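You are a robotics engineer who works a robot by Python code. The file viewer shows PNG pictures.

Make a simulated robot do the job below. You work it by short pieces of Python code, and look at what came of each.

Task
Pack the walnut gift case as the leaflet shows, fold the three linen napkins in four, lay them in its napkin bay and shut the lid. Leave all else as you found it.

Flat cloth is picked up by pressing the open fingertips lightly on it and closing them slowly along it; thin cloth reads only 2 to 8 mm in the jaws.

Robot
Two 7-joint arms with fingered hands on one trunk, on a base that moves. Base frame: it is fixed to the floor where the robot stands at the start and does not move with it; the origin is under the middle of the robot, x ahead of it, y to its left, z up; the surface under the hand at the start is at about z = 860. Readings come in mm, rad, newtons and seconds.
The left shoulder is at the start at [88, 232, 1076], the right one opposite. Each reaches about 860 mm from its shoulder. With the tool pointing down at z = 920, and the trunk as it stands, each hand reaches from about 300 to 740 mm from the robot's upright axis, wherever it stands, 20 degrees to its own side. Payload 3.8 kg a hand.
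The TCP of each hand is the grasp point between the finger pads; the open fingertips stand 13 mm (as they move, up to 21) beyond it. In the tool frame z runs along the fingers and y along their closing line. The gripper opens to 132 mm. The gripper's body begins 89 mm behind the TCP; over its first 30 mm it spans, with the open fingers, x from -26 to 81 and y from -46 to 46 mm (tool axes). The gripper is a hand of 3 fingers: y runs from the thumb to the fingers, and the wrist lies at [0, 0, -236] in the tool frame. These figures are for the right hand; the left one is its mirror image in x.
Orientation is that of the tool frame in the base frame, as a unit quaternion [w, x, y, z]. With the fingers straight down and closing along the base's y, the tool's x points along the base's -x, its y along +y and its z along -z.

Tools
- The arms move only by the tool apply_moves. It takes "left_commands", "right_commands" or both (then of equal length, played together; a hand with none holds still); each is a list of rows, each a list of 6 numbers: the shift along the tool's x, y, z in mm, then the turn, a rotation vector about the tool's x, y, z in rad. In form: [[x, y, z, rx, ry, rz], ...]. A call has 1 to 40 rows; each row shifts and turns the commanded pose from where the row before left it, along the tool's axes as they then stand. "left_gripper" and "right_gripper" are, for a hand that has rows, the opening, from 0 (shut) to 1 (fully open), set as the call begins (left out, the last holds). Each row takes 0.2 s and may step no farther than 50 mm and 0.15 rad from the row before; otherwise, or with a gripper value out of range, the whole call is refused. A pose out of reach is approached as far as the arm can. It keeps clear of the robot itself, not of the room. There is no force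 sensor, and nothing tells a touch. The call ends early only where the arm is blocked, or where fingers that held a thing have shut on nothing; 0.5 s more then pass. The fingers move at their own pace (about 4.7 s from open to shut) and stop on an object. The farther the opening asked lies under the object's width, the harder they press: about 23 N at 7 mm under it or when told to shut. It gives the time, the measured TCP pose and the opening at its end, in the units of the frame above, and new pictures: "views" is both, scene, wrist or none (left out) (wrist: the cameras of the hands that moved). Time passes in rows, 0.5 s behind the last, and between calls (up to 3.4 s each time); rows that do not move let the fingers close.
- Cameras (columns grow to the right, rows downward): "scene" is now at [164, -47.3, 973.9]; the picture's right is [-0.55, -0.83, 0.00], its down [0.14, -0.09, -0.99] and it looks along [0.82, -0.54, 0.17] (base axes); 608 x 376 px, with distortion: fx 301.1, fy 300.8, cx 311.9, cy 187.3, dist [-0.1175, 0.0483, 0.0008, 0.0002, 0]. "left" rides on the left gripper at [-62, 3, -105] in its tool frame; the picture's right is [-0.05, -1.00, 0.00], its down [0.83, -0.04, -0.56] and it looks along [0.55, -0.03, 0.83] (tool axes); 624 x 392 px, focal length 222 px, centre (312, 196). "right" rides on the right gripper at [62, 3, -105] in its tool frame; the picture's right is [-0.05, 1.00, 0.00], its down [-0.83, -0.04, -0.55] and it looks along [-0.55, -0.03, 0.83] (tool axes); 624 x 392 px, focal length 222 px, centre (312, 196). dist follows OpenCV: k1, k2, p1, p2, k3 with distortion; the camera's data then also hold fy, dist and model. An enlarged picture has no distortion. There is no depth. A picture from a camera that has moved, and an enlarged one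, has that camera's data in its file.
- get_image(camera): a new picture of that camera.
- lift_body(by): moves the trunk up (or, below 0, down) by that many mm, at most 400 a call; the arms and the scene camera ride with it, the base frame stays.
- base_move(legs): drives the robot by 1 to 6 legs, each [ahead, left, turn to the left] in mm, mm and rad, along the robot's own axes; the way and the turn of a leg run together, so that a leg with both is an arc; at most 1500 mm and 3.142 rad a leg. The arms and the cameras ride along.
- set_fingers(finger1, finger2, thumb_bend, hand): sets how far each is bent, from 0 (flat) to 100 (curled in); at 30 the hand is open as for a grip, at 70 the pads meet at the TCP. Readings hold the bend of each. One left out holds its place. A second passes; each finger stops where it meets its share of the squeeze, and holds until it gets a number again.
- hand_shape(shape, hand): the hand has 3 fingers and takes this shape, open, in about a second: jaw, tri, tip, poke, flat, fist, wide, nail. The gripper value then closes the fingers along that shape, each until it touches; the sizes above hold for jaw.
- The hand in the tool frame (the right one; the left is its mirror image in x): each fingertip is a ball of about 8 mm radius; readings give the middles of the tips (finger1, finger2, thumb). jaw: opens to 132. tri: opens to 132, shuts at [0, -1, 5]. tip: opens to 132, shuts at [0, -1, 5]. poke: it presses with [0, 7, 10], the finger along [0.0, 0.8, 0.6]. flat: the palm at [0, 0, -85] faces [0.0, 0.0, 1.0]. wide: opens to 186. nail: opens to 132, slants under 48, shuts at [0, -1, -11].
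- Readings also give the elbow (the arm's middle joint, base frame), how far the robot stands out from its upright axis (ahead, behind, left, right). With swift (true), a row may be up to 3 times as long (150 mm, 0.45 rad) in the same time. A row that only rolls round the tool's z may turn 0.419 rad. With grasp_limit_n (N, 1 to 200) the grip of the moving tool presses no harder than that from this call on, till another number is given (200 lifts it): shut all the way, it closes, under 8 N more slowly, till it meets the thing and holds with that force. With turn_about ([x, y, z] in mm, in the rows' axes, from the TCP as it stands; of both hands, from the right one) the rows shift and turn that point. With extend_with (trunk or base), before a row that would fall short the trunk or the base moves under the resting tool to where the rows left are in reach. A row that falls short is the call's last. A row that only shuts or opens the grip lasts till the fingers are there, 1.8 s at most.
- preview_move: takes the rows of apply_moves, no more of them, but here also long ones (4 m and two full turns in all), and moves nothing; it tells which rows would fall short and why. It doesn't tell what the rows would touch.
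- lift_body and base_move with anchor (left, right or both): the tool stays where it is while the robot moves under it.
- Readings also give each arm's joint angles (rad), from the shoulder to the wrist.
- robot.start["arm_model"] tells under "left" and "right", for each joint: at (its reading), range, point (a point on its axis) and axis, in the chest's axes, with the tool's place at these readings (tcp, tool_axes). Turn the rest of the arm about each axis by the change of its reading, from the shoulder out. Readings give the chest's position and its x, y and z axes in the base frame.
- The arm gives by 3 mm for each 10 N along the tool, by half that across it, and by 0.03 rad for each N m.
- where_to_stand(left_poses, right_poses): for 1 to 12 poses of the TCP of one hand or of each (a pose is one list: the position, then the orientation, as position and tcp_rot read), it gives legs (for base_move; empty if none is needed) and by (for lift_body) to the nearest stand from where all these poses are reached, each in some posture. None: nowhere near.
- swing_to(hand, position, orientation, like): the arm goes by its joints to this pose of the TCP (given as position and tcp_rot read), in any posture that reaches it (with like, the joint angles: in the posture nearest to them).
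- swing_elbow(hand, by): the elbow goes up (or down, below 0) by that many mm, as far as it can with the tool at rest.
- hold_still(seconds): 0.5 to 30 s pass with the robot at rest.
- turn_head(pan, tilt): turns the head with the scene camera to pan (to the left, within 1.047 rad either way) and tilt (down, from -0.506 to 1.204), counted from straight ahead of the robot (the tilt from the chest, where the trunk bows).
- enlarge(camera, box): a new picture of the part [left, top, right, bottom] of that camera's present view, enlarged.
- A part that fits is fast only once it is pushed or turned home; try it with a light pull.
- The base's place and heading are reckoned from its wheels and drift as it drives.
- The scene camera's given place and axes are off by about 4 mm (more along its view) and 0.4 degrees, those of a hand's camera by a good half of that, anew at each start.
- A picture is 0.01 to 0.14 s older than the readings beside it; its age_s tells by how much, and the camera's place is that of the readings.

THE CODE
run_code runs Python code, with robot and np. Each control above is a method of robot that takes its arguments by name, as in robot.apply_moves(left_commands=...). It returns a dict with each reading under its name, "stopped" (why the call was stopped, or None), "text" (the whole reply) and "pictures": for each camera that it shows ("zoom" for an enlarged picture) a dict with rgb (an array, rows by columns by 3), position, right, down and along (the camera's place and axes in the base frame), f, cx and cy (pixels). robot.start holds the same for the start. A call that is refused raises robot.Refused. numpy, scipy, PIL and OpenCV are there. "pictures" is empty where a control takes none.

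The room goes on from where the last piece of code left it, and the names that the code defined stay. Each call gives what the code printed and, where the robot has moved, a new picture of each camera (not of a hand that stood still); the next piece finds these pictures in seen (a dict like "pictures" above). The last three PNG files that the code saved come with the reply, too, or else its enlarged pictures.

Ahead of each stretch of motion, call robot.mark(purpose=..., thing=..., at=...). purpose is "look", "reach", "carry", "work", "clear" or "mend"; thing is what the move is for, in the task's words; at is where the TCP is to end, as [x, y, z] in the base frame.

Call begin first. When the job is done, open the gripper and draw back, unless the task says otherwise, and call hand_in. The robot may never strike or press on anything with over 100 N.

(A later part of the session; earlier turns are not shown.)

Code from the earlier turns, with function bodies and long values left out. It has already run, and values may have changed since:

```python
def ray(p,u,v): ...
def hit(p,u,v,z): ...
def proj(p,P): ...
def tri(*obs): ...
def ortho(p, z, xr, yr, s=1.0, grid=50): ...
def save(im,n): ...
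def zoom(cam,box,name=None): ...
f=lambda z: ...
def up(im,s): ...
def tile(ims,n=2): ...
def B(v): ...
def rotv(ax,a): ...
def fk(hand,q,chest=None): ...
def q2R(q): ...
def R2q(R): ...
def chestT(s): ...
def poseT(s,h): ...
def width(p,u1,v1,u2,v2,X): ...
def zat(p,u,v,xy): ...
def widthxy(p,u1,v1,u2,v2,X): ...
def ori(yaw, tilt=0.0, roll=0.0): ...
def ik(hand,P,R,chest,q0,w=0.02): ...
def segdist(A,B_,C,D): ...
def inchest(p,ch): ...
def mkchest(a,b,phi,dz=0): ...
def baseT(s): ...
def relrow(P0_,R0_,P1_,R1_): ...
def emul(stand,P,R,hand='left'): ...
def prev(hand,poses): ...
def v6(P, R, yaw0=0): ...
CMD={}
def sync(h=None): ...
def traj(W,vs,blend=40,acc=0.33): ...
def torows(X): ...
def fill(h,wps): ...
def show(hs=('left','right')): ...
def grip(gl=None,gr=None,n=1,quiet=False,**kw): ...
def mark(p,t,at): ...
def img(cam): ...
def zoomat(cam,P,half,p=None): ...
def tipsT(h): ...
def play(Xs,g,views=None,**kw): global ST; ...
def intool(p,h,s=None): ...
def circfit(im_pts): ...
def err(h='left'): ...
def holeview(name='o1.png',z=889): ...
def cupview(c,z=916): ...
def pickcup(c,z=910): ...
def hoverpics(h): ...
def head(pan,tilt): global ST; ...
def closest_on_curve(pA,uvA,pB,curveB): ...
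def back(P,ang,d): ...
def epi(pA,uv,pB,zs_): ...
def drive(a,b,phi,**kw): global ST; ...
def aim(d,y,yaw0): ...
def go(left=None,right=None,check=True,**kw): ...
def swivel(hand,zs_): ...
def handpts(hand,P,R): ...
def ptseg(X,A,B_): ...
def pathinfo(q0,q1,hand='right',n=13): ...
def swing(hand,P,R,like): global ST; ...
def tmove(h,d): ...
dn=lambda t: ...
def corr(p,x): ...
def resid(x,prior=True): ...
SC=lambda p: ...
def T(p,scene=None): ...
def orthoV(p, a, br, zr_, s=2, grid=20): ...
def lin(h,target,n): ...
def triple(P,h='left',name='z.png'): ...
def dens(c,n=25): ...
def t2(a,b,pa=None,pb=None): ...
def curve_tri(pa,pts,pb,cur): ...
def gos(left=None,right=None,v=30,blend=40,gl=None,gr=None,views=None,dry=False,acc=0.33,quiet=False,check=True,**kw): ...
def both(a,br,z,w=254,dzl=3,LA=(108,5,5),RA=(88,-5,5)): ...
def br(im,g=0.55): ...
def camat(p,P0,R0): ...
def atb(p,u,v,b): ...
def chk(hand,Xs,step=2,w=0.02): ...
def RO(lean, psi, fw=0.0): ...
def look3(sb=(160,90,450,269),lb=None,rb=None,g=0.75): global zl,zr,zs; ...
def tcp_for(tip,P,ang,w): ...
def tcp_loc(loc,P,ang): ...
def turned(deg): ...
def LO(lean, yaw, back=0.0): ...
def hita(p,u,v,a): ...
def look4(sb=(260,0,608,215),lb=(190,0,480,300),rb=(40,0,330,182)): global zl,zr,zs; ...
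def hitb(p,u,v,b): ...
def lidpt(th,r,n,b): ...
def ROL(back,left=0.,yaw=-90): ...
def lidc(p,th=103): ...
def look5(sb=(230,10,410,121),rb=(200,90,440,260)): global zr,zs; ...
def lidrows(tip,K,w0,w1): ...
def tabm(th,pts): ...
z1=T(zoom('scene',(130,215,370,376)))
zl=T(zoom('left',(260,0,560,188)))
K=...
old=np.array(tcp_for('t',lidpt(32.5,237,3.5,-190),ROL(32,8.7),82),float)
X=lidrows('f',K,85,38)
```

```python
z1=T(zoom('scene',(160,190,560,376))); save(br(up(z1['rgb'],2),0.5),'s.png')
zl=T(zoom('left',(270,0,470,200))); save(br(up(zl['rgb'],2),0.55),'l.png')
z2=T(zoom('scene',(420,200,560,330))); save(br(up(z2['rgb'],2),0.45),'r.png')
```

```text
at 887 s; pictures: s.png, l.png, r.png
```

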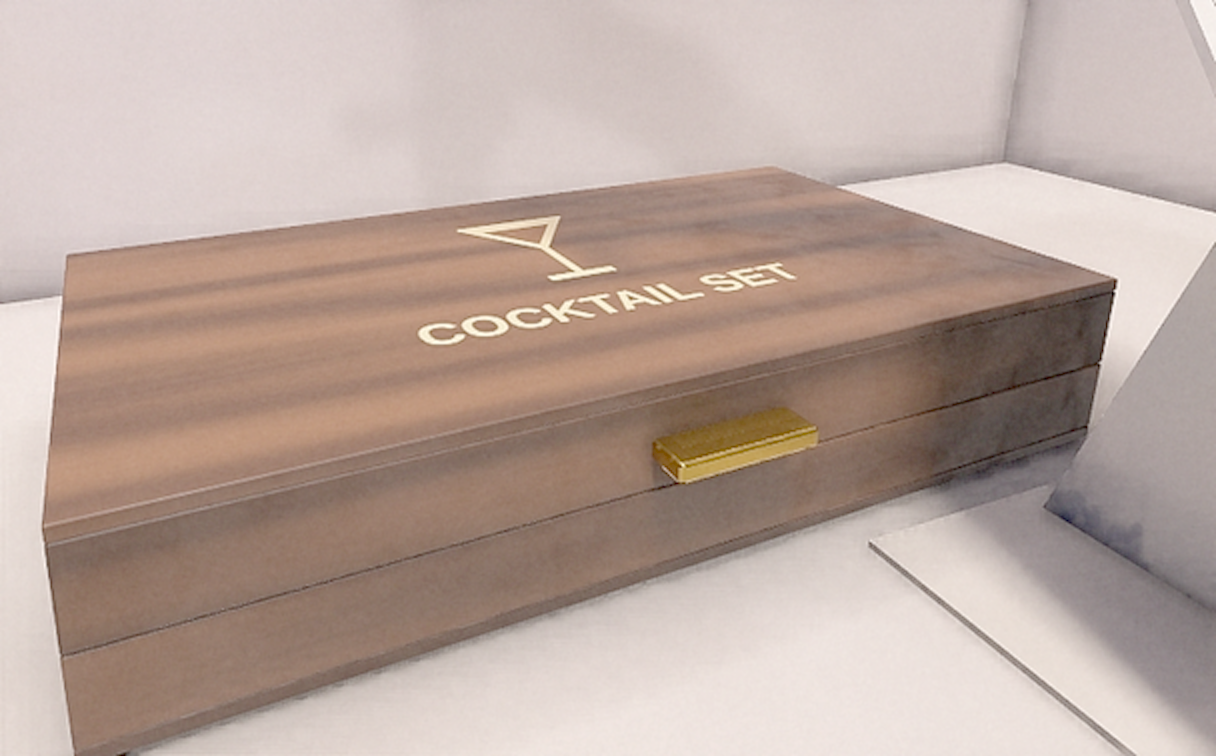

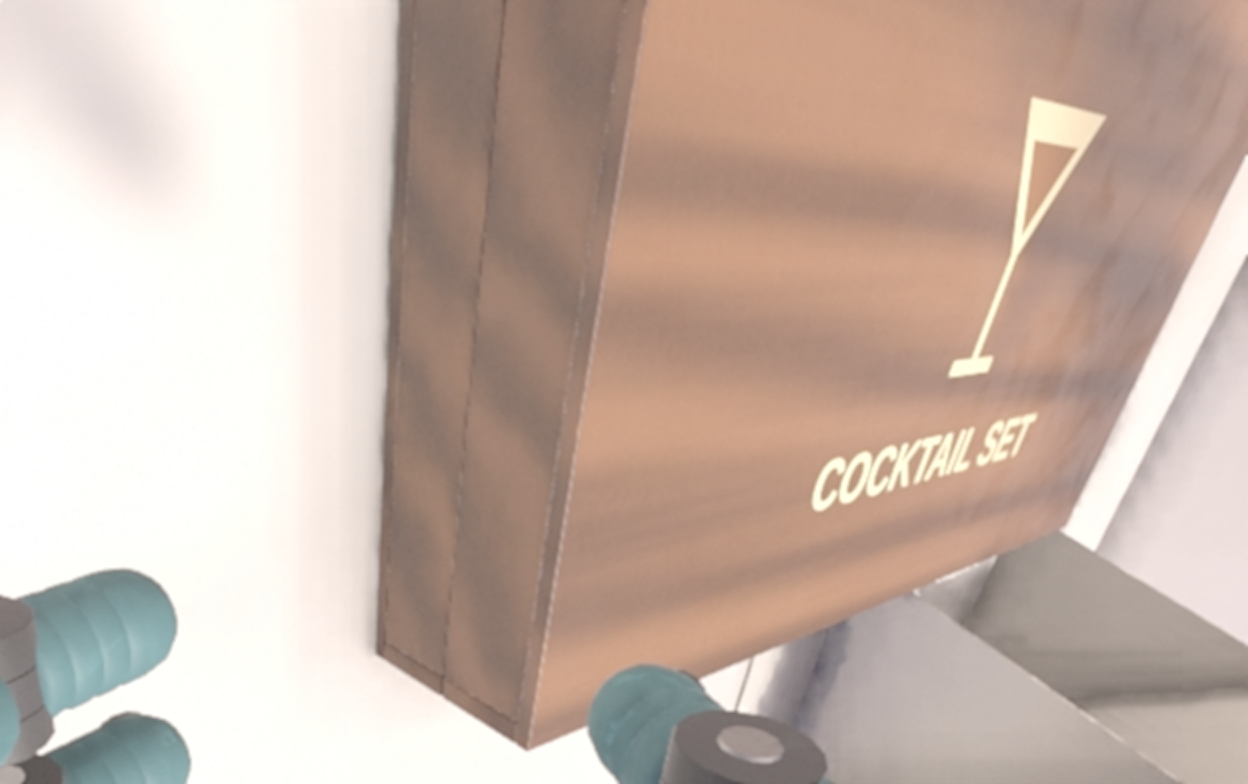

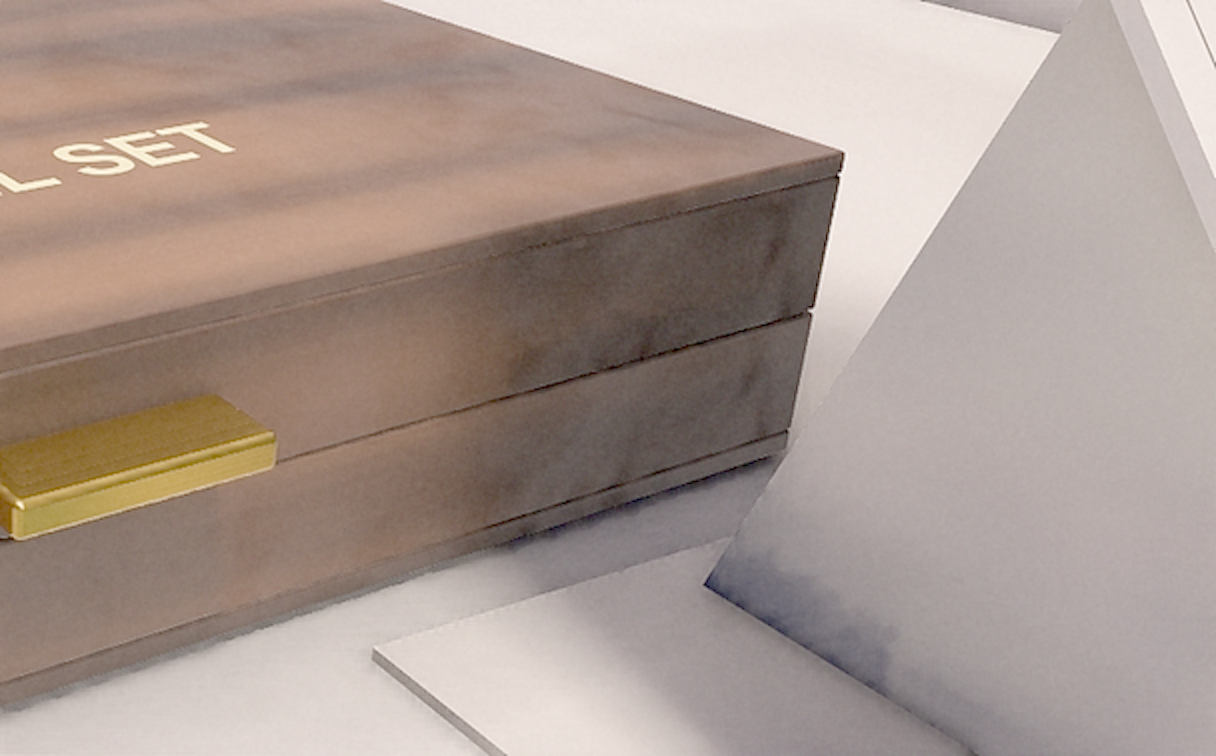

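```python
print('case NL',hit(z1,63/2,657/2,901),'case NR',hit(z1,1101/2,363/2,901),'leaflet plate',hit(z1,870/2,545/2,863))
Rw=[(640,-175,1150)+ROL(17,3)]; Lw=[(615,175,1055,360,0,36)]
Xs=gos(left=Lw,right=Rw,v=9,dry=True); chk('right',Xs['right'],8)
mark('clear','lid',Rw[0][:3])
gos(left=Lw,right=Rw,v=9,gl=100,gr=90)
```

```text
case NL [561.16  27.36 901.  ] case NR [ 556.62 -411.3   901.  ] leaflet plate [ 540.84 -256.28  863.  ]
8 rows: every row is in reach
left 
[ 663. -191. 1101.  -90.   -3.  -17.] [ 2.14  1.04 -1.74  1.64  1.81 -1.26  0.84] 0.0 elbow [ 365. -369. 1354.] leaf 177
[ 640. -175. 1150.  -90.   -3.  -17.] [ 2.23  1.06 -1.7   1.67  1.87 -1.36  0.86] 0.0 elbow [ 351. -365. 1377.] leaf 176
[ 640. -175. 1150.  -90.   -3.  -17.] [ 2.23  1.06 -1.7   1.67  1.87 -1.36  0.86] 0.0 elbow [ 351. -365. 1377.] leaf 176
left at [ 614.2  175.4 1055.4  360.3    0.1   36.2] err [-0.8  0.4  0.4  0.3  0.1  0.2] w 99.2 q [ 1.56  1.51 -1.31  1.92  2.22 -1.02  2.33] elbow [ 407.  531. 1263.] tips [[-11.7, 58.3, 6.2], [11.4, 57.4, 5.6], [-0.2, -59.1, 4.5]]
right at [ 639.5 -174.1 1150.6  -90.5   -3.1  -17.1] err [-0.5  0.9  0.6 -0.  -0.1 -0.1] w 88.8 q [ 2.24  1.06 -1.71  1.67  1.87 -1.35  0.87] elbow [ 351. -364. 1379.] tips [[11.1, 52.0, 5.2], [-11.7, 52.7, 4.7], [0.3, -53.8, 4.2]]
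t 889.0 stopped None chest [ 138.   51. 1179.]
at 889 s; pictures: scene, right, left
```

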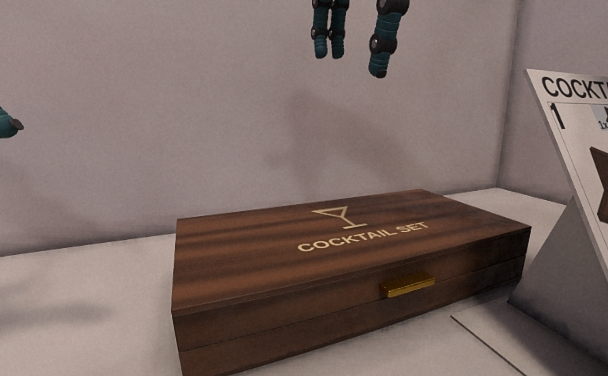

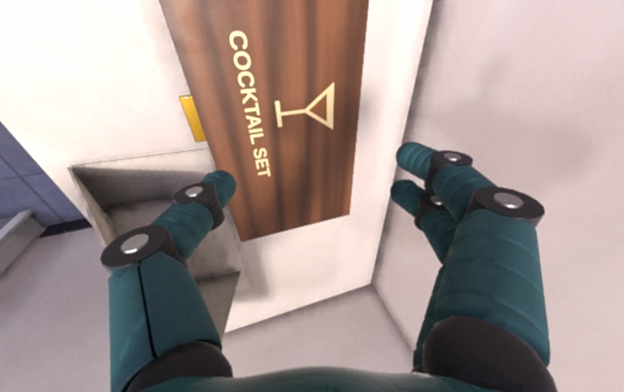

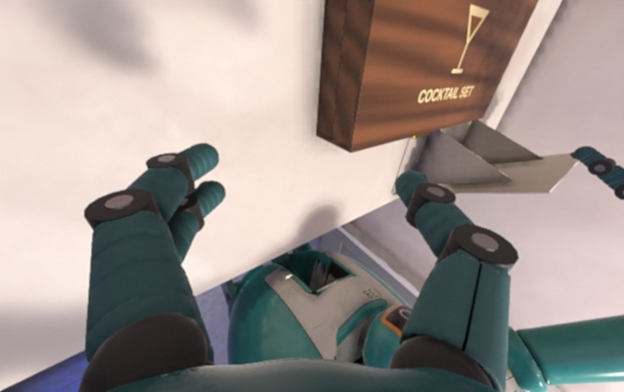

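Request:
hand_in()

```text
Handed in.
```

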